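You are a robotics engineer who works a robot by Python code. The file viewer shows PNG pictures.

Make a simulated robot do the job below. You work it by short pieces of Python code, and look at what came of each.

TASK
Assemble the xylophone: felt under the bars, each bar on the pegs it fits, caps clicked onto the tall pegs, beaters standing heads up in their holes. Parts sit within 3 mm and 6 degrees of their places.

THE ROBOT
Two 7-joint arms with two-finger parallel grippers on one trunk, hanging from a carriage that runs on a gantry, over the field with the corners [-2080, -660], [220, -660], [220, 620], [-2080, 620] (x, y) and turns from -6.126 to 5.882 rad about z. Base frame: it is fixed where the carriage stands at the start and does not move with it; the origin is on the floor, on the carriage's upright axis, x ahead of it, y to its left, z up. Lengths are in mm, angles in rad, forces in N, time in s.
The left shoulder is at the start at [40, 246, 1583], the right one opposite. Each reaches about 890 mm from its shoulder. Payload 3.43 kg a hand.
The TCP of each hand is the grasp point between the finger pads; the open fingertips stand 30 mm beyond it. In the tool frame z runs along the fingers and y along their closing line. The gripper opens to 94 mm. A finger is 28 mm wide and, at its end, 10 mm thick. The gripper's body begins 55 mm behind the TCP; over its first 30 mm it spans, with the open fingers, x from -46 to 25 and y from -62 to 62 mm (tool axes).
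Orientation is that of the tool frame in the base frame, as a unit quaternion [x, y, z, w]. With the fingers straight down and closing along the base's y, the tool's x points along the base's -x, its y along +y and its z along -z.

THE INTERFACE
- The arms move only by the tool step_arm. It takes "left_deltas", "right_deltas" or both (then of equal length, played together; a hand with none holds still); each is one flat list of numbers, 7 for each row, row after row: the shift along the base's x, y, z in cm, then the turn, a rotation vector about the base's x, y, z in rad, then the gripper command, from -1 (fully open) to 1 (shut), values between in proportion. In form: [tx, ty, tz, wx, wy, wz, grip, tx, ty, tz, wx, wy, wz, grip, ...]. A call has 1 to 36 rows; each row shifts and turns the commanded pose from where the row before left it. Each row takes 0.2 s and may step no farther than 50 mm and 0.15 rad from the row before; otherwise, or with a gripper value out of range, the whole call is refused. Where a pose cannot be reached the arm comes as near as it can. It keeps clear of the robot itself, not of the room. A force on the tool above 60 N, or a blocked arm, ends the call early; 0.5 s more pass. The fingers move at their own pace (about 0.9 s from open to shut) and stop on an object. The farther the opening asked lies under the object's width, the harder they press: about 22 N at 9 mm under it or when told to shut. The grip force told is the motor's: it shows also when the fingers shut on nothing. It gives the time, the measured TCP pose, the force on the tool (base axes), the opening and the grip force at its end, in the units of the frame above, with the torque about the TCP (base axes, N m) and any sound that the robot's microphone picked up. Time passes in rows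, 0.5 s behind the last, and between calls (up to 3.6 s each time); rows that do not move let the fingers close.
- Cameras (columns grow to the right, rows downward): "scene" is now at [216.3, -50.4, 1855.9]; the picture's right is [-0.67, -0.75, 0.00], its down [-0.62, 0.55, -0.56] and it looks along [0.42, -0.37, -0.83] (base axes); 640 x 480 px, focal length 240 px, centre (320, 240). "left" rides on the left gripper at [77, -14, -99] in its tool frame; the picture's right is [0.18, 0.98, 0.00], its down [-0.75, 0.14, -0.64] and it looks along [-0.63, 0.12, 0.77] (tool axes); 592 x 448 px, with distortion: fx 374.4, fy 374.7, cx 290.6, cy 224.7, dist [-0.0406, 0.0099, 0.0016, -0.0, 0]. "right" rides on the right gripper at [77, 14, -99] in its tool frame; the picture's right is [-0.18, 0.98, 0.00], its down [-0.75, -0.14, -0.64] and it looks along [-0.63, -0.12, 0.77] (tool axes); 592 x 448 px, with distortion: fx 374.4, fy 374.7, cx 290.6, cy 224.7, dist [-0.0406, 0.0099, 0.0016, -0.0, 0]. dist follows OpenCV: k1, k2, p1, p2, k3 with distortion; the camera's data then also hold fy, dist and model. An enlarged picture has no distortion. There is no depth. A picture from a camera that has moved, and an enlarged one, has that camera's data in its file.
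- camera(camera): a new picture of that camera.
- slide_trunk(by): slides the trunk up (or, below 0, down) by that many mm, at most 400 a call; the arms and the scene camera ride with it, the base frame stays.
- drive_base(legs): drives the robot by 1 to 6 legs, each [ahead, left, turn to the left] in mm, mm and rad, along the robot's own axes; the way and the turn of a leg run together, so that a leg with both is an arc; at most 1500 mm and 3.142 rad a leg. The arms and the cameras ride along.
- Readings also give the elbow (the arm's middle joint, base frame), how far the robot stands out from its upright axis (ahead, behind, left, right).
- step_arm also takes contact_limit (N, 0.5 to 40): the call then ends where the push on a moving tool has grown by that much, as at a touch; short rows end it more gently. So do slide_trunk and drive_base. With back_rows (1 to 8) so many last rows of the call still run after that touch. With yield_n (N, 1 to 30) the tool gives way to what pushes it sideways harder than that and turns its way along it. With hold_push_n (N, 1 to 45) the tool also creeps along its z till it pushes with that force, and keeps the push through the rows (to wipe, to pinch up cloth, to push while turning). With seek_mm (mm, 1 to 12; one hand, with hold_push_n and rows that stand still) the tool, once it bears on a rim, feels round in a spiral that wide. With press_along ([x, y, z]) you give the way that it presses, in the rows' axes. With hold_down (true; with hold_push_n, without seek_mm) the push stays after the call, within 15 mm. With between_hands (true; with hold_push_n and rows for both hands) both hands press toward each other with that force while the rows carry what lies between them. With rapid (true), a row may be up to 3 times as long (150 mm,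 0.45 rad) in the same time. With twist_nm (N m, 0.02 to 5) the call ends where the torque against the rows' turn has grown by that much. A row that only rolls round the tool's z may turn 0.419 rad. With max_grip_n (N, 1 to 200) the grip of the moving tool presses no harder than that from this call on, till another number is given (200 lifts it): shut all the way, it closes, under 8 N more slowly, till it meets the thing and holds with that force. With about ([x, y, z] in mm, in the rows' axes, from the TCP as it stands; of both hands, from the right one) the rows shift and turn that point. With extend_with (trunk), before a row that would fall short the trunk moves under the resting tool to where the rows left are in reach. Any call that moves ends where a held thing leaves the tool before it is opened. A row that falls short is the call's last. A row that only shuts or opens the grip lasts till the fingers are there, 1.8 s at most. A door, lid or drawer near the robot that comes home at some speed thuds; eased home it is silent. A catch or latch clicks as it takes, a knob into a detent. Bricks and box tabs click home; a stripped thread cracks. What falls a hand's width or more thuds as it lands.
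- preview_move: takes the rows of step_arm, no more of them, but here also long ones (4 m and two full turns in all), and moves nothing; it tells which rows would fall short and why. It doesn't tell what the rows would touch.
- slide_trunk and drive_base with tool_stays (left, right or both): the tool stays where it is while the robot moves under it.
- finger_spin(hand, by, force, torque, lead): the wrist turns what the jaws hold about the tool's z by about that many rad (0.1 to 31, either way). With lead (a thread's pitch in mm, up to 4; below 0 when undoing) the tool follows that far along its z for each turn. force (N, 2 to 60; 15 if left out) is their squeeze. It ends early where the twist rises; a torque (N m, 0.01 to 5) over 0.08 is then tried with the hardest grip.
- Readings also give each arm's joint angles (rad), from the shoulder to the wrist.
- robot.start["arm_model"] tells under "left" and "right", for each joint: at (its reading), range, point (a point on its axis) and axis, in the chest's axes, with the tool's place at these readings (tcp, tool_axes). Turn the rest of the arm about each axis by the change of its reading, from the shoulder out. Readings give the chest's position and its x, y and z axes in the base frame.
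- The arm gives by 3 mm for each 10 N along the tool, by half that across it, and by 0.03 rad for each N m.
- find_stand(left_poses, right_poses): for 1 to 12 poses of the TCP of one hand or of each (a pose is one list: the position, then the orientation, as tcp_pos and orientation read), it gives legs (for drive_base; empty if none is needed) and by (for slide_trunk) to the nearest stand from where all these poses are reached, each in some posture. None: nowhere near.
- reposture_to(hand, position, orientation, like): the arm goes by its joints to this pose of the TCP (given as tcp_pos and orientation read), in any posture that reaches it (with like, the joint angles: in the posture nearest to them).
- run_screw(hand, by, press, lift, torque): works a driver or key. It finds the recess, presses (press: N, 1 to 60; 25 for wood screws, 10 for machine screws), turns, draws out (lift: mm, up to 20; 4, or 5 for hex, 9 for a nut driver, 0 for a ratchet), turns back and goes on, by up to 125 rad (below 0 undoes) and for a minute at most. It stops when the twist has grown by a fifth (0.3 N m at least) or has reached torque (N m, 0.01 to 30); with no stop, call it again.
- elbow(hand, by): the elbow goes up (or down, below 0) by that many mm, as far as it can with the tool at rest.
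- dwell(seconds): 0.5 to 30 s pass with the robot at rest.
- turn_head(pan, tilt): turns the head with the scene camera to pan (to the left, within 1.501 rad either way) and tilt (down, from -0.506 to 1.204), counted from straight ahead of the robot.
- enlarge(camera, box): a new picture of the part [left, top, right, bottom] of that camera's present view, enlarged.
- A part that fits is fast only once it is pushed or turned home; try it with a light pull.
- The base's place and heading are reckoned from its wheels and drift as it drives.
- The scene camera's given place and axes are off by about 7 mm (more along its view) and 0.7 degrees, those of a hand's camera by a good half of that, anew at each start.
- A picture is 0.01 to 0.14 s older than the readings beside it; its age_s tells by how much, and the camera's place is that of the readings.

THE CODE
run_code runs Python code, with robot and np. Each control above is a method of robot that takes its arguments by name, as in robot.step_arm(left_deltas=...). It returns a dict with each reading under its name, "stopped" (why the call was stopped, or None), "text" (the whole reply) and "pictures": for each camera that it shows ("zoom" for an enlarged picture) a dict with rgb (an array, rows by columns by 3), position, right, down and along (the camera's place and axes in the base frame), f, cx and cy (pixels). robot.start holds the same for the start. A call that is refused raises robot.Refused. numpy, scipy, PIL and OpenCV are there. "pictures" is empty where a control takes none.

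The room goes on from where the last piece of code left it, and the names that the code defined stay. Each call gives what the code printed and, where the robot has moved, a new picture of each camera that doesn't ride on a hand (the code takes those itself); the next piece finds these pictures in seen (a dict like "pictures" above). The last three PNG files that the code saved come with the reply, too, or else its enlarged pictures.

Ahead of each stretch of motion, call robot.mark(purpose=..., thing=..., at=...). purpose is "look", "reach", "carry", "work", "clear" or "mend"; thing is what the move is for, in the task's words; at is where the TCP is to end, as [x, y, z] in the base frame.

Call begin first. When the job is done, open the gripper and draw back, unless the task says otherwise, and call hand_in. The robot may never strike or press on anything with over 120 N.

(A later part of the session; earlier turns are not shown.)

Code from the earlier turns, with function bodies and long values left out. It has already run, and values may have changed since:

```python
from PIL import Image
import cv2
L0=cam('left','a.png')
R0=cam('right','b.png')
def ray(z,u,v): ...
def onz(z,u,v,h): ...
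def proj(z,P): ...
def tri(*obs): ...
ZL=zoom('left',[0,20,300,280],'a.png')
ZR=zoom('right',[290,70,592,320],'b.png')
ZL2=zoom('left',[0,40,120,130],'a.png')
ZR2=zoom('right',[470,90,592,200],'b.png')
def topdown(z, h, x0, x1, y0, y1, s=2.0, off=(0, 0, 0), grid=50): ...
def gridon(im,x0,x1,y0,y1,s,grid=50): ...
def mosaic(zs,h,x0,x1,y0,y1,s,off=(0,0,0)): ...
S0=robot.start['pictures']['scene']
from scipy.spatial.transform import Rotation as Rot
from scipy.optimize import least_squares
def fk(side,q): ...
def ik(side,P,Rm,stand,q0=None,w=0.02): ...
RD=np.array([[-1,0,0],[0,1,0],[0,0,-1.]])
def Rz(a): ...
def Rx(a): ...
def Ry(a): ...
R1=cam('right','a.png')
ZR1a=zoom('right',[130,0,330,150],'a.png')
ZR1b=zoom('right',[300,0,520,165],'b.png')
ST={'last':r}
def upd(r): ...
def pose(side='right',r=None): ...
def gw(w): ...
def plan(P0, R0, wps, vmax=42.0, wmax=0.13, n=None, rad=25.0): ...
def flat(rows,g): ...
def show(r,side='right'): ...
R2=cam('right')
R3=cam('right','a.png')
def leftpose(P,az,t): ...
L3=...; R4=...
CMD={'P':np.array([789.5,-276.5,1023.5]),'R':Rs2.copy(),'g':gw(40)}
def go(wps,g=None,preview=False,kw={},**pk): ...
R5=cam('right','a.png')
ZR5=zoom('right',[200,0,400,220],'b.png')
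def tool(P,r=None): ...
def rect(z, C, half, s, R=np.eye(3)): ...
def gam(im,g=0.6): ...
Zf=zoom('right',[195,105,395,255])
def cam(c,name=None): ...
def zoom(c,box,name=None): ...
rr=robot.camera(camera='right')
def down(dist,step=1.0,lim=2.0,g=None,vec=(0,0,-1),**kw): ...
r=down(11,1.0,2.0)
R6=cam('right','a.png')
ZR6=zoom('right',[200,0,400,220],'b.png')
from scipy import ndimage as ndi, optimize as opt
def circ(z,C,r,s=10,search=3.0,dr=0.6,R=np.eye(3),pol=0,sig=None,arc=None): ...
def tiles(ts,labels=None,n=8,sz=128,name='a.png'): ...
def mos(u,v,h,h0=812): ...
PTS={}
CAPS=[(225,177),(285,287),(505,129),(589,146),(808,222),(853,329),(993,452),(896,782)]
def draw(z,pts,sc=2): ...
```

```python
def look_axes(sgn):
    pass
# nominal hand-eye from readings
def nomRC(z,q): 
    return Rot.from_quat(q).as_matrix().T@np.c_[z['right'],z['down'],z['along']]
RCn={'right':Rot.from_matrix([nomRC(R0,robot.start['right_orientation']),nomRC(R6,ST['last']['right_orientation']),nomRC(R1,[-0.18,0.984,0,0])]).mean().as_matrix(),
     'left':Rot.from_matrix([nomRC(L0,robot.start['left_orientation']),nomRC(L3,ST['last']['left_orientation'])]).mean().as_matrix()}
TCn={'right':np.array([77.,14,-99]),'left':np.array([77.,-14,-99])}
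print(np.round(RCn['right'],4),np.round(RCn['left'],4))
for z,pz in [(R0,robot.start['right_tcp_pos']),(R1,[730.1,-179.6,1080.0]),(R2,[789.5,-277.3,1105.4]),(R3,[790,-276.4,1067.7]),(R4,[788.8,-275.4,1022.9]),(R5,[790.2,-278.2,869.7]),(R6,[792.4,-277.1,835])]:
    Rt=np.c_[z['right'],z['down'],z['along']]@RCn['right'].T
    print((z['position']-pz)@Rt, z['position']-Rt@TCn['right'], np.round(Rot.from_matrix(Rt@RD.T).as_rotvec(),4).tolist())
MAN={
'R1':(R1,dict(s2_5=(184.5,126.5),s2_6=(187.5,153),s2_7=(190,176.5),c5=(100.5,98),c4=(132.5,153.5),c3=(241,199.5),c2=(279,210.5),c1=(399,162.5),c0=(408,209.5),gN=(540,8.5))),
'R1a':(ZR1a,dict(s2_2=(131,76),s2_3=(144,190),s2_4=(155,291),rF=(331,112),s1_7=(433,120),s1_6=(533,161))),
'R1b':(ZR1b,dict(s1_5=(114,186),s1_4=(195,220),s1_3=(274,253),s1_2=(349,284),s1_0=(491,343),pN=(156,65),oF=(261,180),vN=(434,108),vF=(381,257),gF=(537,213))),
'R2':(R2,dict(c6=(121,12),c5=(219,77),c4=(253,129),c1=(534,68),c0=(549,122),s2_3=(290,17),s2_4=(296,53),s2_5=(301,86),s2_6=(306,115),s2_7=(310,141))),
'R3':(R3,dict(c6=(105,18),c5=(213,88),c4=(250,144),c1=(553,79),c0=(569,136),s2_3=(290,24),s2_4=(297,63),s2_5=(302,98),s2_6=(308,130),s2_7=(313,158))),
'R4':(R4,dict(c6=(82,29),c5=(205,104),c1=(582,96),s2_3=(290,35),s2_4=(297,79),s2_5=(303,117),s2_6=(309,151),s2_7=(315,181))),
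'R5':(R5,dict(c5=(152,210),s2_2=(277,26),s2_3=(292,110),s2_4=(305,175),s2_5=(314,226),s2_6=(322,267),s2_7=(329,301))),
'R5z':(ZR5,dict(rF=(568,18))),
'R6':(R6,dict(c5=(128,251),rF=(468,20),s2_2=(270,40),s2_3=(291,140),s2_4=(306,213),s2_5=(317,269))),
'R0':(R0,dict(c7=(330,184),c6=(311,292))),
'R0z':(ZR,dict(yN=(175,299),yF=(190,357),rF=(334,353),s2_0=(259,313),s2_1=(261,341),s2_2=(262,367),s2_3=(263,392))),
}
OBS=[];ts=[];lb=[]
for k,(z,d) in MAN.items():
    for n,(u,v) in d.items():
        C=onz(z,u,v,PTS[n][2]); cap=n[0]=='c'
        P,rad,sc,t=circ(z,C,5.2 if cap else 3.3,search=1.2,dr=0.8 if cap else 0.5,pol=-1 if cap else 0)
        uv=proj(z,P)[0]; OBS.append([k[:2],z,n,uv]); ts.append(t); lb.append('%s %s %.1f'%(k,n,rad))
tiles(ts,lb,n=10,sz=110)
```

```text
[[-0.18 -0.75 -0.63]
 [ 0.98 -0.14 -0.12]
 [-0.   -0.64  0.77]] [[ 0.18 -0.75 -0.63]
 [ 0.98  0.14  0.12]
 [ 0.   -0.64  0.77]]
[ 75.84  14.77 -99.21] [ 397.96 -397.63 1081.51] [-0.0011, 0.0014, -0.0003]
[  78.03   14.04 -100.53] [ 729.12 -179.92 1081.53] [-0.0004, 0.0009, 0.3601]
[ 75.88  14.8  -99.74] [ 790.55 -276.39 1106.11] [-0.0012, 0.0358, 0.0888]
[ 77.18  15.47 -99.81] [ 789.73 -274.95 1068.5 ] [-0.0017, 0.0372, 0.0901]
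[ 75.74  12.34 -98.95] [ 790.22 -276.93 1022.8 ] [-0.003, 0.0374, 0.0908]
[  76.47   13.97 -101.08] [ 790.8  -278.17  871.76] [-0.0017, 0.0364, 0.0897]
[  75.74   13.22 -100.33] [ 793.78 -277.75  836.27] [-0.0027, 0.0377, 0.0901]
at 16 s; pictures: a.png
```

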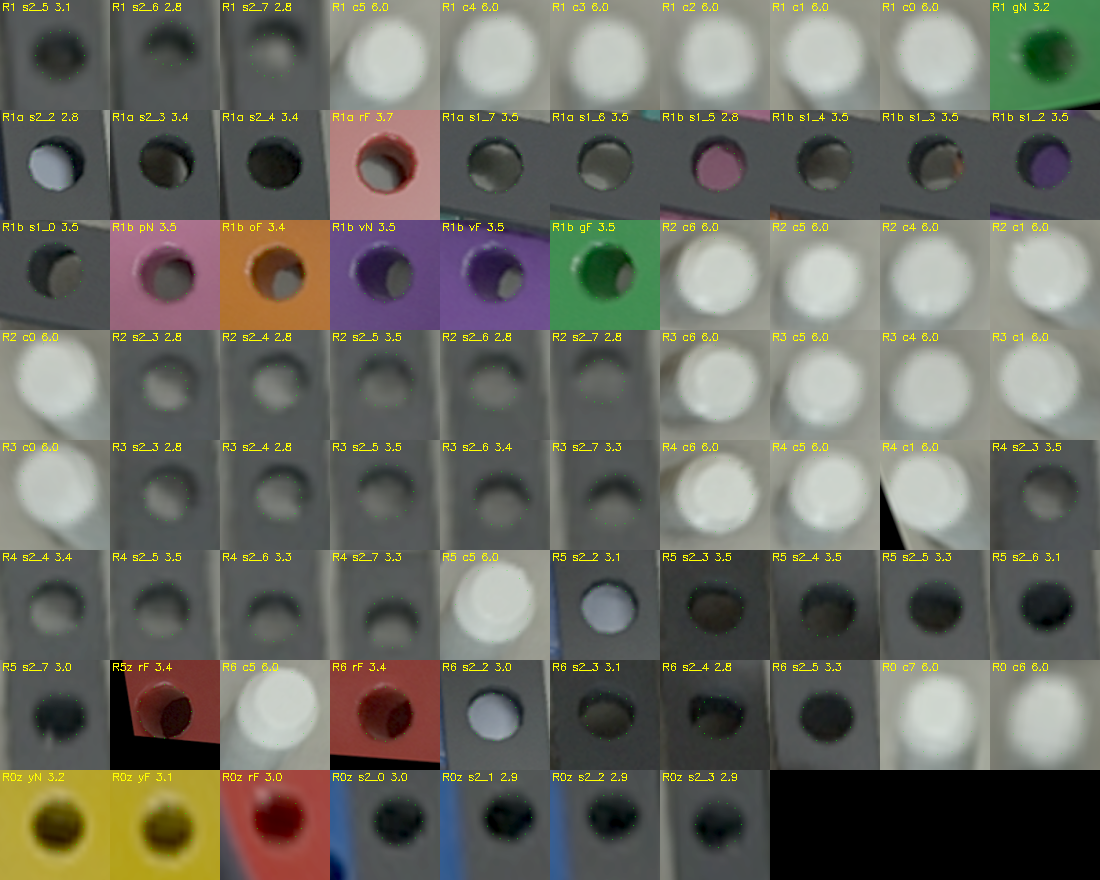

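```python
OBS=[];ts=[];lb=[]
for k,(z,d) in MAN.items():
    for n,(u,v) in d.items():
        C=onz(z,u,v,PTS[n][2]); cap=n[0]=='c'
        P,rad,sc,t=circ(z,C,6.7 if cap else 3.5,search=1.5 if cap else 1.0,dr=0.3 if cap else 0.1,pol=-1 if cap else 0)
        OBS.append([k[:2],z,n,proj(z,P)[0]])
def Rc_of(z): 
    U,_,Vt=np.linalg.svd(np.c_[z['right'],z['down'],z['along']]); return U@Vt
def nrm(z,uv):
    o,d=ray(z,*uv); return Rc_of(z).T@d
FING=[(-1,94.0,nrm(R1,(164.25,158.25))),(1,94.0,nrm(R1,(428.25,111.75))),(-1,39.7,nrm(Zf,(119,123))),(1,39.7,nrm(Zf,(457,65)))]
def bundle(OBS,PT0,cons=None,verbose=True):
    pics=sorted(set(o[0] for o in OBS)); names=sorted(set(o[2] for o in OBS))
    pz={o[0]:o[1] for o in OBS}; cams=['R','L','S']
    ip={k:i for i,k in enumerate(pics)}; inn={k:i for i,k in enumerate(names)}
    D=np.array([nrm(o[1],o[3]) for o in OBS]); I=np.array([ip[o[0]] for o in OBS]); J=np.array([inn[o[2]] for o in OBS])
    sig=np.array([np.hypot(0.45/o[1]['f'],0.2/np.linalg.norm(PT0[o[2]]-o[1]['position']))*(o[4] if len(o)>4 else 1) for o in OBS])
    Rc=np.array([Rc_of(pz[k]) for k in pics]); Pc=np.array([pz[k]['position'] for k in pics],float); ci=np.array([cams.index(k[0]) for k in pics])
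    s0=np.array([k[1:]=='0' for k in pics])
    npic=len(pics)
    def unpack(x):
        return x[:18].reshape(3,6),x[18:21],x[21:24],x[24:24+6*npic].reshape(-1,6),x[24+6*npic:].reshape(-1,3)
    def poses(x):
        he,dr,fg,pn,X=unpack(x)
        R=Rot.from_rotvec(pn[:,3:]*1e-3).as_matrix()@Rc@Rot.from_rotvec(he[ci,3:]*1e-3).as_matrix()
        P=Pc+np.einsum('nij,nj->ni',Rc,he[ci,:3])+pn[:,:3]
        Rd=Rz(dr[2]*1e-3); c=np.array([200,50,0.])
        R[s0]=Rd@R[s0]; P[s0]=(P[s0]-c)@Rd.T+c+[dr[0],dr[1],0]
        return R,P
    def f(x):
        he,dr,fg,pn,X=unpack(x); R,P=poses(x)
        v=np.einsum('nji,nj->ni',R[I],X[J]-P[I]); v/=np.linalg.norm(v,axis=1,keepdims=True)
        e=np.cross(v,D)/sig[:,None]; m=np.linalg.norm(e,axis=1,keepdims=True); e=e/np.sqrt(np.sqrt(1+(m/2)**2))
        Rt=RCn['right']@Rot.from_rotvec(he[0,3:]*1e-3).as_matrix(); Tt=TCn['right']+RCn['right']@he[0,:3]
        ef=[]
        for s,w,d in FING:
            v=Rt.T@(np.array([13+fg[0],s*(w/2+2+fg[1]),30+fg[2]])-Tt); ef.append(np.cross(v/np.linalg.norm(v),d)/0.0012)
        pri=[(he/np.array([[2.5]*3+[5]*3,[2.5]*3+[5]*3,[7]*3+[10]*3])).ravel(),dr/[3,3,5],fg/[1.5,2,0.5],(pn/[.6,.6,.6,1,1,1]).ravel(),((X-X0)/50).ravel()]
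        if cons: pri.append(cons({n:X[i] for n,i in inn.items()}))
        return np.concatenate([e.ravel(),np.ravel(ef)]+pri)
    X0=np.array([PT0[n] for n in names],float)
    x0=np.r_[np.zeros(24+6*npic),X0.ravel()]
    s=least_squares(f,x0,method='lm'); he,dr,fg,pn,X=unpack(s.x); R,P=poses(s.x)
    sd=np.sqrt(np.diag(np.linalg.inv(s.jac.T@s.jac)))
    res=np.linalg.norm(s.fun[:3*len(OBS)].reshape(-1,3),axis=1)
    if verbose:
        print('he',he,'\nsd',sd[:18].reshape(3,6),'\ndrift',dr,'finger',fg,'rms',np.sqrt((res**2).mean()))
        print('tool offset right',RCn['right']@he[0,:3],'rot',RCn['right']@he[0,3:])
        print('worst',[(OBS[i][0],OBS[i][2],round(res[i],1)) for i in np.argsort(-res)[:8]])
    return dict(he=he,X={n:X[i] for n,i in inn.items()},sd={n:sd[24+6*npic+3*i:][:3] for n,i in inn.items()},cam={k:(R[i],P[i]) for k,i in ip.items()},pn={k:pn[i] for k,i in ip.items()},fg=fg)
def cons1(X):
    e=[]
    b=[X[n][2] for n in X if n[1:] in('N','F')]; e+=list((np.array(b)-np.mean(b))/0.1)
    b=[X[n][2] for n in X if n[0]=='c']; e+=list((np.array(b)-np.mean(b))/0.1)
    b=[X[n][2] for n in X if n[:2]=='s1']; e+=list((np.array(b)-np.mean(b))/0.1)
    for i in range(1,7): e+=list((X['s2_%d'%(i-1)]+X['s2_%d'%(i+1)]-2*X['s2_%d'%i])/0.05)
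    return np.array(e)
B=bundle(OBS,PTS,cons1)
for n in B['X']: print(n,B['X'][n],B['sd'][n])
def toolpose(B,k,side='right'):
    i={'right':0,'left':1}[side]; he=B['he'][i]; R,P=B['cam'][k]
    Rt=RCn[side]@Rot.from_rotvec(he[3:]*1e-3).as_matrix(); Tt=TCn[side]+RCn[side]@he[:3]
    Rw=R@Rt.T; return P-Rw@Tt,Rw
p6,R6w=toolpose(B,'R6'); print(p6)
for i in range(8): print(i,(B['X']['s2_%d'%i]-p6)@R6w)
```

```text
he [[-3.09 -1.45  6.7  -1.15  3.18  4.4 ]
 [ 0.    0.    0.    0.    0.    0.  ]
 [ 0.    0.    0.    0.    0.    0.  ]] 
sd [[ 0.4   1.02  1.1   2.03  2.2   1.83]
 [ 2.5   2.5   2.5   5.    5.    5.  ]
 [ 7.    7.    7.   10.   10.   10.  ]] 
drift [-0.5   0.79  1.14] finger [ 0.88 -0.91 -0.25] rms 0.4145013506700832
tool offset right [-2.57 -3.62  6.07] rot [-4.96 -2.1   1.34]
worst [('R2', 's2_7', np.float64(2.2)), ('R2', 's2_5', np.float64(0.8)), ('R4', 'c1', np.float64(0.8)), ('R1', 'c5', np.float64(0.7)), ('R5', 's2_3', np.float64(0.6)), ('R1', 's2_4', np.float64(0.6)), ('R1', 'rF', np.float64(0.6)), ('R4', 'c6', np.float64(0.5))]
c0 [906.55  -3.35 811.33] [1.7  1.21 1.32]
c1 [845.13 -37.61 811.33] [1.54 1.04 1.32]
c2 [ 934.57 -159.5   811.33] [1.81 0.91 1.32]
c3 [ 925.21 -207.06  811.33] [1.76 0.84 1.32]
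c4 [ 883.85 -329.67  811.33] [1.52 0.64 1.32]
c5 [ 824.16 -355.61  811.34] [1.41 0.6  1.32]
c6 [ 757.05 -434.61  811.33] [1.37 0.73 1.32]
c7 [ 570.91 -384.44  811.33] [1.58 0.96 1.32]
gF [738.21  29.01 808.84] [1.51 1.12 1.3 ]
gN [675.92  31.44 808.84] [1.57 1.27 1.3 ]
oF [744.41 -74.85 808.84] [1.42 0.78 1.3 ]
pN [ 715.45 -122.48  808.84] [1.36 0.67 1.3 ]
rF [ 745.6  -223.21  808.84] [1.3  0.47 1.29]
s1_0 [785.26  33.12 817.01] [ 6.36 11.05 17.15]
s1_2 [772.47 -31.21 817.01] [ 5.75  7.96 17.15]
s1_3 [766.15 -63.45 817.01] [ 5.44  6.41 17.15]
s1_4 [759.77 -95.66 817.01] [ 5.14  4.86 17.15]
s1_5 [ 753.36 -127.77  817.01] [ 4.84  3.33 17.15]
s1_6 [ 746.93 -159.98  817.01] [ 4.54  1.82 17.15]
s1_7 [ 740.43 -192.18  817.01] [ 4.23  0.56 17.15]
s2_0 [ 679.29 -287.82  818.7 ] [1.3  0.48 1.39]
s2_1 [ 712.04 -284.99  816.94] [1.28 0.43 1.31]
s2_2 [ 744.78 -282.16  815.19] [1.28 0.41 1.25]
s2_3 [ 777.53 -279.33  813.43] [1.31 0.41 1.22]
s2_4 [ 810.28 -276.5   811.68] [1.35 0.43 1.22]
s2_5 [ 843.03 -273.67  809.94] [1.4  0.46 1.24]
s2_6 [ 875.77 -270.84  808.19] [1.47 0.51 1.3 ]
s2_7 [ 908.51 -268.02  806.44] [1.55 0.57 1.38]
vF [762.87 -20.03 808.84] [1.48 0.95 1.3 ]
vN [711.71 -24.44 808.84] [1.44 0.94 1.3 ]
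yF [ 727.01 -337.14  808.84] [1.61 0.66 1.3 ]
yN [ 662.13 -345.8   808.84] [1.54 0.68 1.3 ]
[ 793.18 -277.78  836.61]
0 [113.57   0.25  22.23]
1 [80.66  0.13 22.74]
2 [47.75  0.01 23.25]
3 [14.84 -0.11 23.76]
4 [-18.07  -0.24  24.26]
5 [-50.99  -0.36  24.76]
6 [-83.9   -0.49  25.26]
7 [-116.8    -0.62   25.76]
at 16 s; pictures: none, as the robot has not moved
```

```python
def grip(w=None,g=None,**kw):
    g=gw(w) if g is None else g
    r=upd(robot.step_arm(right_deltas=[0,0,0,0,0,0,g],**kw)); CMD['g']=g; show(r); return r
robot.mark(purpose='reach',thing='felt strip',at=[792,-277,835])
r=grip(g=1.0)
ZR7=zoom('right',[200,0,400,220],'b.png')
print(r['right_gripper_width'])
if 8<r['right_gripper_width']<16:
    Rp=Rz(1.50)@Ry(-0.015)@RD
    robot.mark(purpose='carry',thing='felt strip',at=[625,-170,920])
    r=go([((792,-277,895),Rz(0.2)@Ry(0.02)@RD),((625,-170,920),Rp)])
    R8=cam('right','a.png'); L8=cam('left','c.png')
```

```text
t 16.5 right [ 792.6 -277.2  835.1] rv [-0.002, 0.038, 0.09] w 11.6 gf 22.4 F [-0.3, 0.1, -0.8] T [0.02, 0.0, 0.0] stop None chest [216.9, 52.6, 1502.7]
  > right joints allow a turn about the tool's z of: [5.585, -5.411]
11.6
t 19.7 right [ 624.2 -171.4  919.1] rv [0.011, -0.0088, 1.4986] w 11.6 gf 22.2 F [0.0, -0.7, 0.6] T [0.03, -0.02, 0.01] stop None chest [216.8, 52.6, 1502.7]
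  > right joints allow a turn about the tool's z of: [3.142, -3.491]
   cmd [ 625. -170.  920.] [0.0112, -0.0121, 1.5] 13 rows
at 20 s; pictures: scene, b.png, a.png, c.png
```

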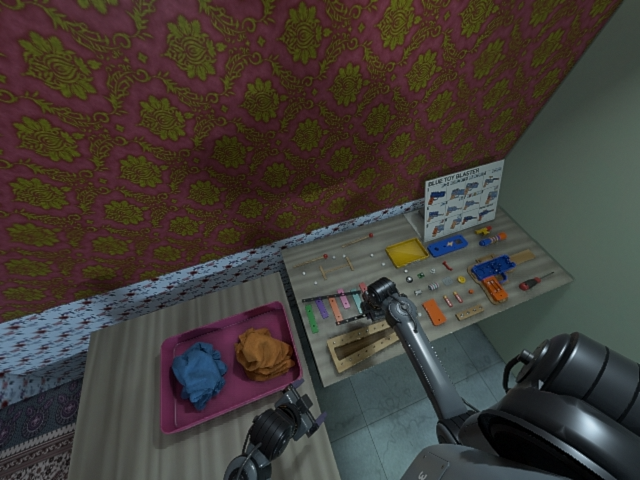

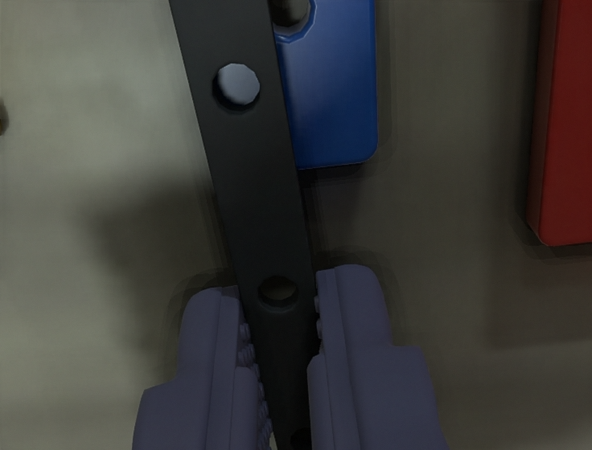

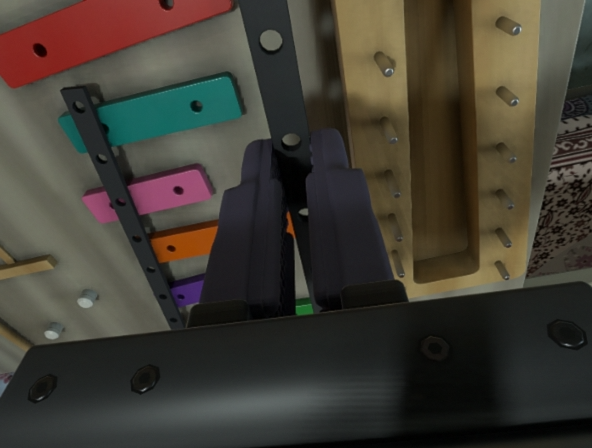

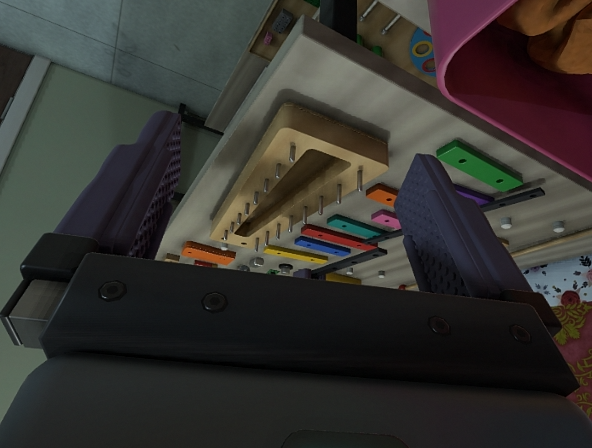

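```python
Z8a=zoom('right',[355,0,545,144],'a.png'); Z8b=zoom('right',[360,135,560,290],'b.png')
Z8L=zoom('left',[205,128,375,258],'c.png')
Z8s=zoom('right',[220,15,400,165])
Z8c=zoom('right',[0,0,260,200]); Z8d=zoom('right',[30,150,260,350])
```

```text
at 20 s; pictures: a.png, b.png, c.png
```

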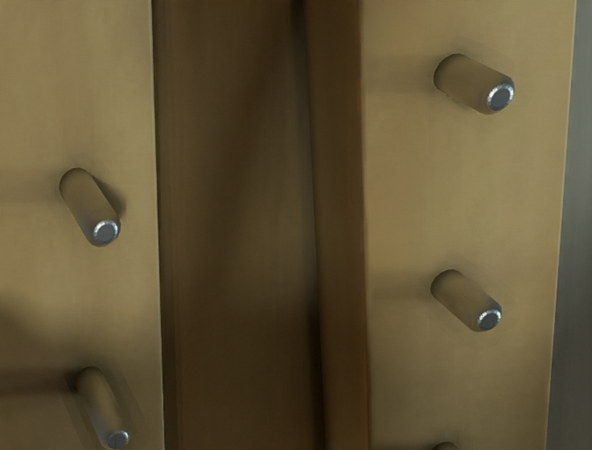

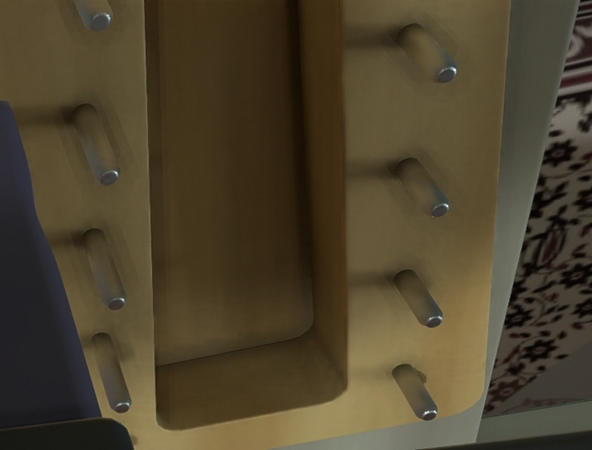

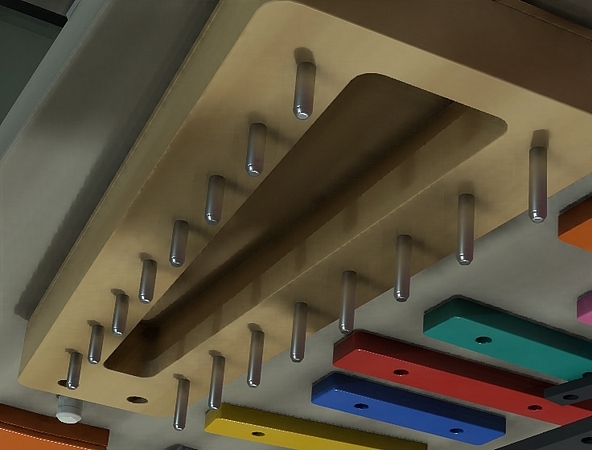

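```python
for i in range(8):
    PTS['N%d'%i]=np.array([516+i*2.2,-15-32.7*i,839.]); PTS['F%d'%i]=np.array([589-i*1.6,-14-32.7*i,845.])
PTS['H1']=np.array([572,-283,822.]);PTS['H0']=np.array([541,-283,822.])
def addman(k,z,d,w=1):
    for n,uv in d.items(): OBS.append([k,z,n,np.array(uv,float),w])
ts=[];lb=[]
def addcirc(k,z,d,rad,search=0.8,dr=0.2,pol=0,s=10,w=1):
    for n,(u,v) in d.items():
        C=onz(z,u,v,PTS[n][2]); P,rd,sc,t=circ(z,C,rad,s=s,search=search,dr=dr,pol=pol)
        OBS.append([k,z,n,proj(z,P)[0],w]); ts.append(t); lb.append('%s %s %.1f'%(k,n,rd))
n0=len(OBS)
addman('R8',Z8b,dict(N0=(430,415),N1=(435,322),N2=(441,210),N3=(448,74),F0=(124,407),F1=(116,304),F2=(109,177),F3=(100,21)),1.3)
addman('R8',Z8a,dict(N4=(489,321),N5=(501,98),F3=(118,439),F4=(105,233)),1.3)
addman('L3',Z8L,dict(N0=(302,116),N1=(254,171),N2=(212,219),N3=(176,262),N4=(144,299),N5=(117,332),N6=(94,361),N7=(73,386),F0=(538,219),F1=(464,261),F2=(402,298),F3=(346,330),F4=(297,359),F5=(253,383),F6=(214,406),F7=(179,428),H1=(137,400),tN=(484,340),rN=(401,373),rF=(535,407),bN=(361,406),yN=(258,434)),1.5)
addman('L0',ZL2,dict(N4=(182,177),N3=(370,195),N2=(553,212)),1.3)
addman('L0',ZL,dict(N0=(356,122),N1=(291,115),N5=(25,91),F0=(357,249),F2=(180,219),F3=(116,207),F4=(53,196),gN=(432,335),gF=(422,394),vN=(357,360),tN=(139,299),rN=(57,281),rF=(89,360)),2)
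addman('R0',ZR2,dict(N6=(180,215),N5=(325,183),N4=(476,148),F5=(431,367),F4=(567,350)),1.3)
addman('R0',ZR,dict(H0=(272,158),H1=(272,202),bN=(271,305),oN=(561,258)),3)
Image.fromarray(draw(Z8c,PTS)).save('a.png');Image.fromarray(draw(Z8d,PTS)).save('b.png');Image.fromarray(draw(Z8L,PTS)).save('c.png')
```

```text
at 20 s; pictures: a.png, b.png, c.png
```

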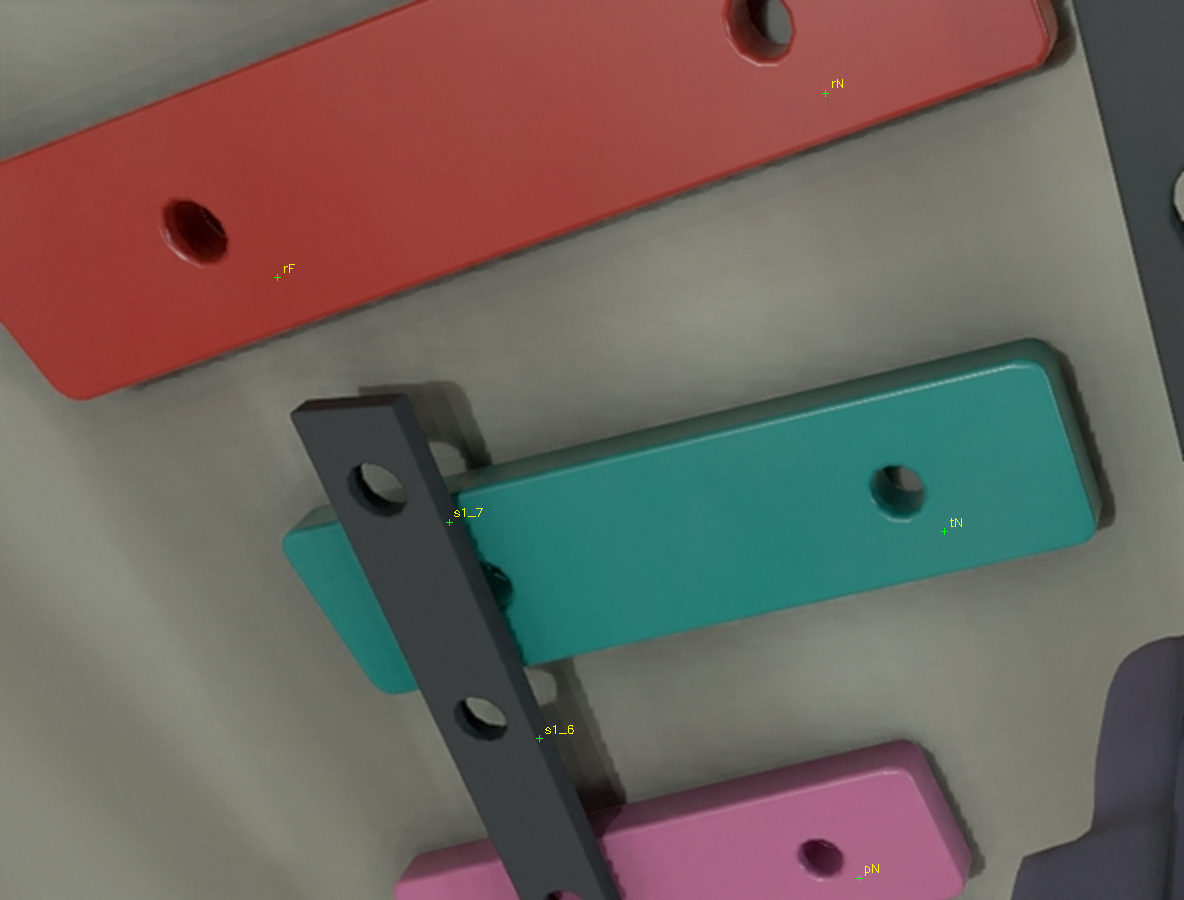

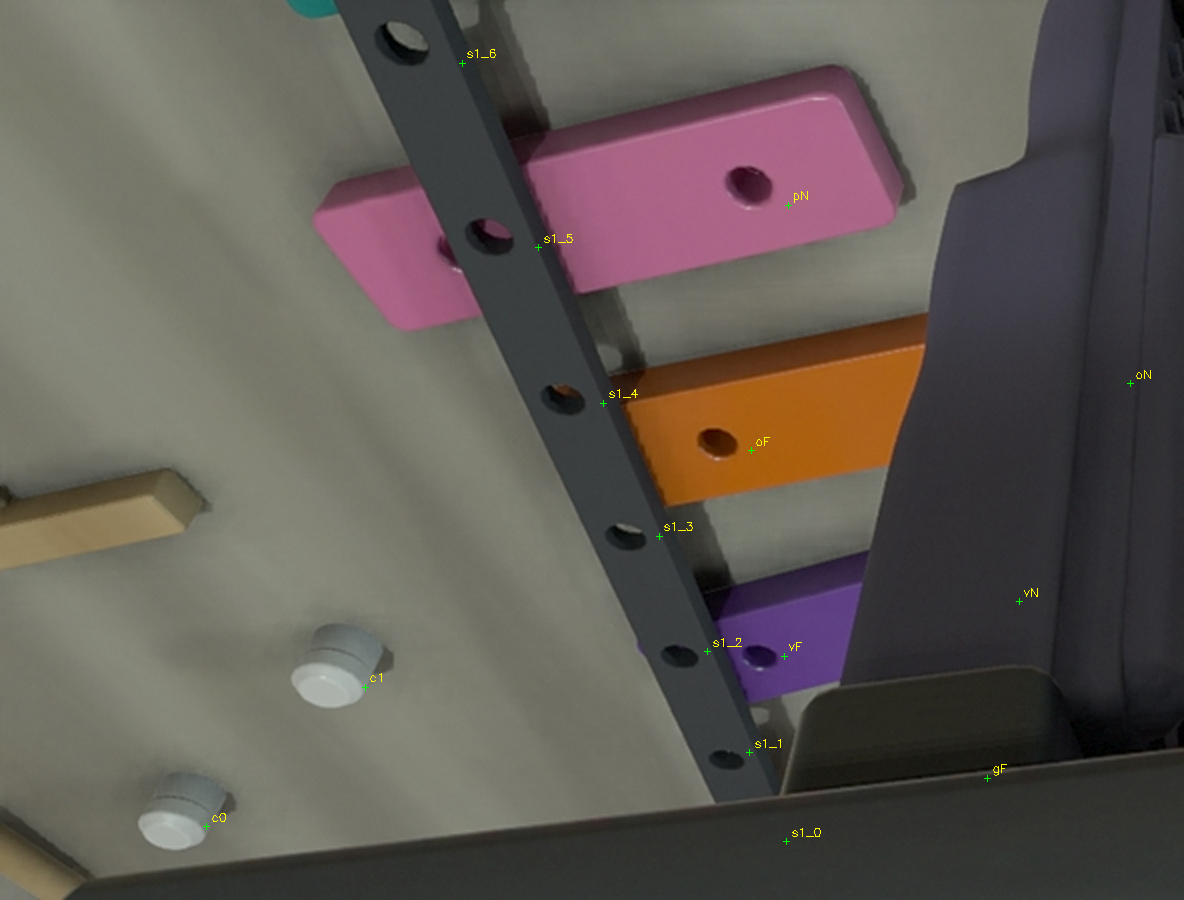

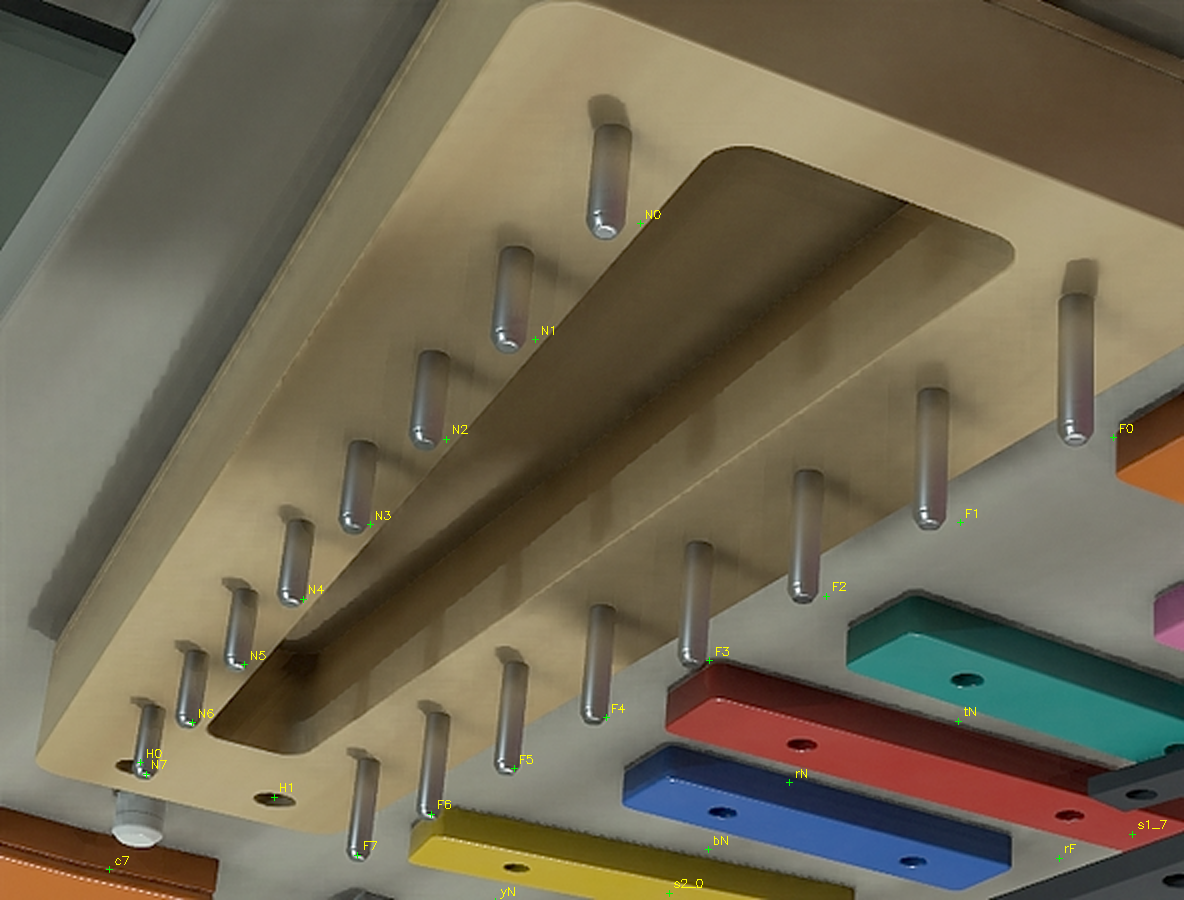

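```python
for n in B['X']: PTS[n]=B['X'][n].copy()
for n in PTS:
    if n[:2]=='s1': PTS[n][2]=813
    if n in('tN','rN','bN','oN'): PTS[n][2]=809
ts=[];lb=[]
addcirc('R8',Z8c,dict(rF=(97.5,116),s1_7=(189,244),s1_6=(240,359),tN=(449,246),pN=(411,429)),3.55,dr=0.15)
addman('R8',Z8c,dict(rN=(380,12)),2)
addcirc('R8',Z8d,dict(s1_5=(245,118),s1_4=(281,199),s1_3=(313,268),s1_2=(340,328),s1_1=(363,380),oF=(359,221),vF=(380,328)),3.55,dr=0.15)
addcirc('R8',Z8d,dict(c1=(164,339),c0=(86,413)),6.7,pol=-1,w=2)
tiles(ts,lb,n=7,sz=140)
def cons2(X):
    e=list(cons1({n:X[n] for n in X}))
    for p in ('N%d','F%d','s1_%d'):
        for i in range(1,7): e+=list((X[p%(i-1)]+X[p%(i+1)]-2*X[p%i])/0.03)
        e.append((X[p%0][2]-X[p%7][2])/0.3)
    d=[np.linalg.norm(X[p%0]-X[p%7]) for p in ('N%d','F%d','s1_%d','s2_%d')]
    e+=list((np.array(d)-np.mean(d))/0.1)
    e.append((X['H0'][2]-X['H1'][2])/0.1)
    return np.array(e)
B=bundle(OBS,PTS,cons2)
for n in B['X']: print(n,B['X'][n],B['sd'][n])
print({k:v for k,v in B['pn'].items()})
```

```text
he [[-3.24 -1.05  7.94 -1.24  5.71  2.55]
 [-2.72  1.95 -4.78 -8.45  3.23  4.17]
 [ 0.    0.    0.    0.    0.    0.  ]] 
sd [[ 0.24  0.67  0.7   1.29  1.47  1.28]
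 [ 0.98  1.18  1.13  2.01  1.93  2.18]
 [ 7.    7.    7.   10.   10.   10.  ]] 
drift [-0.82 -0.27 -1.08] finger [ 0.03 -1.07 -0.11] rms 3.043259122178584
tool offset right [-3.64 -3.97  6.76] rot [-5.69 -2.32 -1.72]
worst [('R0', 'F5', np.float64(18.3)), ('R0', 'F4', np.float64(18.0)), ('L3', 'F0', np.float64(8.7)), ('R8', 'F4', np.float64(8.6)), ('L0', 'F0', np.float64(7.9)), ('L3', 'F1', np.float64(7.9)), ('R8', 'F3', np.float64(7.4)), ('R8', 'F3', np.float64(7.3))]
F0 [583.02 -37.5  841.66] [0.56 0.71 0.93]
F1 [583.76 -70.59 841.68] [0.53 0.67 0.93]
F2 [ 584.5  -103.67  841.7 ] [0.52 0.64 0.93]
F3 [ 585.25 -136.75  841.72] [0.53 0.62 0.93]
F4 [ 586.   -169.82  841.75] [0.56 0.6  0.93]
F5 [ 586.75 -202.89  841.77] [0.6  0.6  0.93]
F6 [ 587.51 -235.95  841.8 ] [0.65 0.6  0.93]
F7 [ 588.27 -269.02  841.83] [0.71 0.61 0.94]
H0 [ 540.8  -285.67  829.06] [1.41 1.2  1.07]
H1 [ 572.61 -284.4   829.06] [0.78 1.08 1.07]
N0 [512.23 -17.49 843.82] [0.56 0.65 0.9 ]
N1 [515.04 -50.45 843.79] [0.53 0.6  0.89]
N2 [517.84 -83.41 843.77] [0.51 0.56 0.89]
N3 [ 520.65 -116.38  843.74] [0.5  0.52 0.89]
N4 [ 523.46 -149.34  843.71] [0.5  0.5  0.89]
N5 [ 526.28 -182.31  843.69] [0.51 0.48 0.89]
N6 [ 529.09 -215.28  843.66] [0.53 0.48 0.89]
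N7 [ 531.91 -248.25  843.64] [0.56 0.49 0.9 ]
bN [ 681.63 -275.16  807.83] [0.86 0.94 0.94]
c0 [907.41  -2.38 809.88] [0.93 0.9  1.06]
c1 [845.96 -36.83 809.88] [0.77 0.78 1.05]
c2 [ 935.77 -158.92  809.88] [1.13 0.79 1.06]
c3 [ 926.51 -206.57  809.88] [1.09 0.76 1.06]
c4 [ 885.49 -329.48  809.88] [0.82 0.56 1.06]
c5 [ 825.73 -355.7   809.88] [0.71 0.5  1.05]
c6 [ 758.72 -435.03  809.87] [0.72 0.61 1.05]
c7 [ 571.33 -385.23  809.88] [0.99 0.75 1.06]
gF [738.47  29.06 807.83] [0.68 0.74 0.94]
gN [676.05  31.39 807.83] [0.76 0.83 0.94]
oF [745.07 -74.8  807.84] [0.58 0.54 0.94]
oN [674.94 -73.44 807.83] [2.03 1.92 0.94]
pN [ 716.14 -122.58  807.83] [0.54 0.47 0.94]
rF [ 746.43 -223.21  807.82] [0.53 0.37 0.93]
rN [ 673.26 -225.63  807.85] [0.62 0.56 0.94]
s1_0 [786.77  35.15 813.11] [0.68 0.7  0.95]
s1_1 [780.38   2.69 813.11] [0.64 0.64 0.95]
s1_2 [773.99 -29.78 813.11] [0.61 0.58 0.95]
s1_3 [767.6  -62.24 813.11] [0.58 0.53 0.95]
s1_4 [761.21 -94.7  813.11] [0.56 0.49 0.95]
s1_5 [ 754.81 -127.15  813.11] [0.54 0.44 0.95]
s1_6 [ 748.42 -159.61  813.11] [0.53 0.41 0.95]
s1_7 [ 742.02 -192.07  813.11] [0.53 0.39 0.95]
s2_0 [ 680.08 -288.18  817.23] [0.55 0.4  1.05]
s2_1 [ 712.99 -285.24  815.43] [0.54 0.37 1.01]
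s2_2 [ 745.9  -282.3   813.63] [0.55 0.35 0.98]
s2_3 [ 778.81 -279.36  811.83] [0.56 0.36 0.95]
s2_4 [ 811.71 -276.42  810.03] [0.59 0.37 0.95]
s2_5 [ 844.61 -273.49  808.24] [0.63 0.4  0.95]
s2_6 [ 877.5  -270.56  806.45] [0.67 0.43 0.96]
s2_7 [ 910.4  -267.63  804.65] [0.72 0.47 0.99]
tN [ 680.66 -173.24  807.84] [0.54 0.46 0.94]
vF [763.44 -19.94 807.83] [0.64 0.64 0.94]
vN [712.11 -24.33 807.82] [0.62 0.64 0.94]
yF [ 727.4  -337.65  807.83] [0.97 0.59 0.94]
yN [ 662.31 -346.45  807.84] [0.74 0.55 0.94]
{'L0': array([ 0.16, -0.31,  0.52, -0.27, -0.63, -0.25]), 'L3': array([ 0.1 ,  0.13, -0.31,  0.44, -0.25,  0.43]), 'R0': array([-0.19,  0.3 ,  0.05,  0.15, -0.14,  0.49]), 'R1': array([-0.21, -0.13, -0.69, -0.19,  0.45, -0.13]), 'R2': array([-0.36, -0.09, -0.05, -0.24,  0.37,  0.16]), 'R3': array([ 0.55, -1.04,  0.22, -1.02, -0.6 , -0.48]), 'R4': array([ 0.29,  0.34,  0.65,  0.44, -0.52, -0.27]), 'R5': array([ 0.08,  0.03, -0.63,  0.03,  0.28,  0.09]), 'R6': array([-0.7 , -0.02,  0.12,  0.02,  0.23, -0.17]), 'R8': array([0.27, 0.84, 0.13, 0.33, 0.36, 0.82])}
at 20 s; pictures: a.png
```

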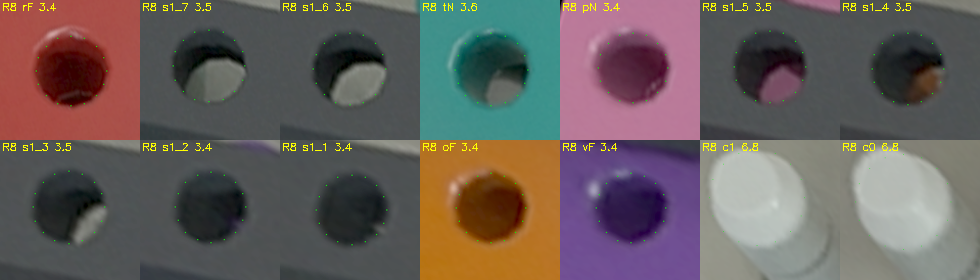

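```python
for o in OBS:
    if o[0]=='R8' and o[2][0]=='F': o[2]='F%d'%(int(o[2][1])+1)
OBS2=[o for o in OBS if not(o[0] in('R0','L0') and o[2][0]=='F')]
B=bundle(OBS2,PTS,cons2)
def corr(z,k,B):
    R,P=B['cam'][k]; c=dict(z); c.update(position=P,right=R[:,0],down=R[:,1],along=R[:,2]); return c
for o in OBS:
    if o[0] in('R0','L0') and o[2][0]=='F':
        uv=proj(corr(o[1],o[0],B),[B['X']['F%d'%i] for i in range(8)]); d=np.linalg.norm(uv-o[3],axis=1); print(o[0],o[2],d.argmin(),d.min()); o[2]='F%d'%d.argmin()
B=bundle(OBS,PTS,cons2)
for n in B['X']:
    if n[0] in 'FNH' or n in('rF','s1_0','s1_7','c0'): print(n,B['X'][n],B['sd'][n])
X=B['X']
print([np.linalg.norm(X['F%d'%i]-X['N%d'%i]*[1,1,0]-[0,0,X['F%d'%i][2]]).round(2) for i in range(8)], np.linalg.norm(X['F0']-X['F7'])/7)
for c in 'rgvy': print(c,np.linalg.norm(X[c+'N']-X[c+'F']))
p8,R8w=toolpose(B,'R8'); print(p8,Rot.from_matrix(R8w@RD.T).as_rotvec()*1000)
p6,R6w=toolpose(B,'R6'); print(p6)
for i in (0,3,4,7): print(i,(B['X']['s2_%d'%i]-p6)@R6w)
```

```text
he [[-3.19 -1.22  7.86 -1.42  5.42  1.39]
 [-2.6   2.6  -6.43 -7.23  3.46  3.74]
 [ 0.    0.    0.    0.    0.    0.  ]] 
sd [[ 0.23  0.67  0.7   1.27  1.45  1.25]
 [ 0.95  1.12  1.05  1.84  1.83  2.03]
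 [ 7.    7.    7.   10.   10.   10.  ]] 
drift [-0.15 -0.44 -1.02] finger [ 0.2  -1.07 -0.09] rms 0.5439215058666748
tool offset right [-3.46 -3.88  6.81] rot [-4.7  -2.33 -2.42]
worst [('R2', 's2_7', np.float64(2.3)), ('L0', 'vN', np.float64(1.8)), ('L3', 'N0', np.float64(1.5)), ('L3', 'rF', np.float64(1.2)), ('L0', 'N5', np.float64(1.1)), ('L0', 'N1', np.float64(1.0)), ('L0', 'tN', np.float64(1.0)), ('L3', 'F5', np.float64(1.0))]
L0 F0 0 1.4370541834802124
L0 F2 3 2.3347203248432193
L0 F3 4 1.1774650505485589
L0 F4 5 1.919005842442948
R0 F5 4 1.9111931292731097
R0 F4 3 2.101158753143378
he [[-3.16 -1.23  7.86 -1.47  5.24  1.16]
 [-2.59  2.66 -6.61 -7.16  3.29  3.73]
 [ 0.    0.    0.    0.    0.    0.  ]] 
sd [[ 0.23  0.66  0.69  1.26  1.44  1.24]
 [ 0.94  1.1   1.04  1.82  1.83  1.96]
 [ 7.    7.    7.   10.   10.   10.  ]] 
drift [-0.15 -0.52 -0.82] finger [ 0.21 -1.07 -0.08] rms 0.5653205179356908
tool offset right [-3.46 -3.85  6.82] rot [-4.41 -2.33 -2.48]
worst [('R2', 's2_7', np.float64(2.3)), ('L0', 'vN', np.float64(1.7)), ('L3', 'N0', np.float64(1.3)), ('L3', 'rF', np.float64(1.2)), ('L0', 'F3', np.float64(1.2)), ('L0', 'tN', np.float64(1.1)), ('L3', 'N2', np.float64(1.1)), ('L0', 'rN', np.float64(1.0))]
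F0 [585.15 -16.12 850.69] [0.54 0.56 0.89]
F1 [584.36 -49.16 850.67] [0.51 0.51 0.88]
F2 [583.58 -82.2  850.66] [0.48 0.47 0.88]
F3 [ 582.8  -115.23  850.64] [0.47 0.44 0.88]
F4 [ 582.01 -148.27  850.63] [0.47 0.42 0.88]
F5 [ 581.22 -181.31  850.61] [0.48 0.41 0.88]
F6 [ 580.43 -214.35  850.6 ] [0.5  0.41 0.88]
F7 [ 579.64 -247.39  850.6 ] [0.54 0.42 0.89]
H0 [ 540.91 -286.06  829.43] [1.4  1.18 1.06]
H1 [ 572.84 -284.72  829.43] [0.76 1.07 1.06]
N0 [512.4  -18.4  843.89] [0.55 0.59 0.89]
N1 [515.19 -51.33 843.89] [0.52 0.55 0.89]
N2 [517.99 -84.26 843.89] [0.51 0.51 0.89]
N3 [ 520.78 -117.19  843.89] [0.5  0.48 0.88]
N4 [ 523.58 -150.12  843.88] [0.49 0.46 0.88]
N5 [ 526.38 -183.05  843.88] [0.5  0.45 0.88]
N6 [ 529.19 -215.98  843.88] [0.51 0.44 0.89]
N7 [ 532.   -248.91  843.87] [0.54 0.45 0.89]
c0 [906.7   -2.93 810.27] [0.9  0.89 1.04]
rF [ 746.31 -223.46  807.94] [0.52 0.36 0.91]
s1_0 [786.34  34.67 813.2 ] [0.65 0.66 0.93]
s1_7 [ 741.85 -192.35  813.19] [0.52 0.38 0.93]
[np.float64(72.78), np.float64(69.21), np.float64(65.63), np.float64(62.05), np.float64(58.46), np.float64(54.86), np.float64(51.26), np.float64(47.67)] 33.04753828653495
r 72.88635669199817
g 62.26795834874703
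v 51.429649004700856
y 65.55475899629576
[ 624.98 -170.35  919.52] [  12.73   -8.77 1496.85]
[ 793.15 -277.95  836.51]
0 [112.8   -0.22  23.27]
3 [13.66 -0.23 24.93]
4 [-19.39  -0.24  25.47]
7 [-118.5    -0.27   27.11]
at 20 s; pictures: none, as the robot has not moved
```

```python
for n in B['X']: PTS[n]=B['X'][n].copy()
def HE(side='right'):
    he=B['he'][{'right':0,'left':1}[side]]
    return RCn[side]@Rot.from_rotvec(he[3:]*1e-3).as_matrix(), TCn[side]+RCn[side]@he[:3]
def intool(z,side='right'):
    Rt,Tt=HE(side); c=dict(z); c.update(position=Tt,right=Rt[:,0],down=Rt[:,1],along=Rt[:,2]); return c
def fix(z,side='right'):
    he=B['he'][{'right':0,'left':1}[side]]; Rc=Rc_of(z); R=Rc@Rot.from_rotvec(he[3:]*1e-3).as_matrix()
    c=dict(z); c.update(position=z['position']+Rc@he[:3],right=R[:,0],down=R[:,1],along=R[:,2]); return c
zt=intool(Z8s); ts=[]
for C in [(46.7,0,24.4),(13.66,0,24.93)]:
    P,rd,sc,t=circ(zt,C,3.5,search=1,dr=0.1); print(P,rd); ts.append(t)
zt=intool(ZR7)
for C in [(46.7,0,24.4),(13.66,0,24.93)]:
    P,rd,sc,t=circ(zt,C,3.5,search=1,dr=0.1); print(P,rd); ts.append(t)
tiles(ts,n=4,sz=200,name='c.png')
zl=corr(Z8L,'L3',B)
for n,uv in dict(N0=(305.5,66),F0=(538,150),F3=(349,273)).items():
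    o,d=ray(zl,*uv); t=((PTS[n]-o)[:2]@d[:2])/(d[:2]@d[:2]); print(n,'base',o+t*d)
Fc=np.mean([PTS['F%d'%i] for i in range(8)],0); dF=PTS['F0']-PTS['F7']; yawF=np.arctan2(dF[1],dF[0])
Rp=Rz(yawF)@Ry(-0.0166)@RD
Pp=Fc-Rp@np.array([-2.85,-0.24,25.2]); Pp[2]=886.5
print(yawF,Pp,Rp@np.array([-231.3,0,3.84]))
robot.mark(purpose='carry',thing='felt strip',at=Pp.tolist())
r=go([(Pp+[4,-4,14],Rp),(Pp,None)],vmax=25,rad=12)
R9=cam('right','a.png'); Z9L=zoom('left',[205,128,395,270],'b.png')
```

```text
[46.2  -0.05 24.4 ] 3.400547144328325
[13.1  -0.1  24.93] 3.4080006555183586
[46.26 -0.15 24.4 ] 3.4146753220530037
[13.19 -0.07 24.93] 3.4455368511062714
N0 base [512.19 -18.5  829.43]
F0 base [585.01 -16.23 829.15]
F3 base [ 582.51 -115.39  829.42]
1.547002214284938 [ 582.08 -135.02  886.5 ] [  5.5  231.27  -0.  ]
t 21.2 right [ 582.2 -135.4  884.8] rv [0.0177, -0.0155, 1.5453] w 11.6 gf 22.3 F [-0.3, 0.2, -0.8] T [0.0, 0.02, -0.02] stop None chest [216.9, 52.6, 1502.7]
  > right joints allow a turn about the tool's z of: [1.047, -3.665]
   cmd [ 582.08 -135.02  886.5 ] [0.0128, -0.0131, 1.547] 5 rows
at 21 s; pictures: scene, c.png, a.png, b.png
```

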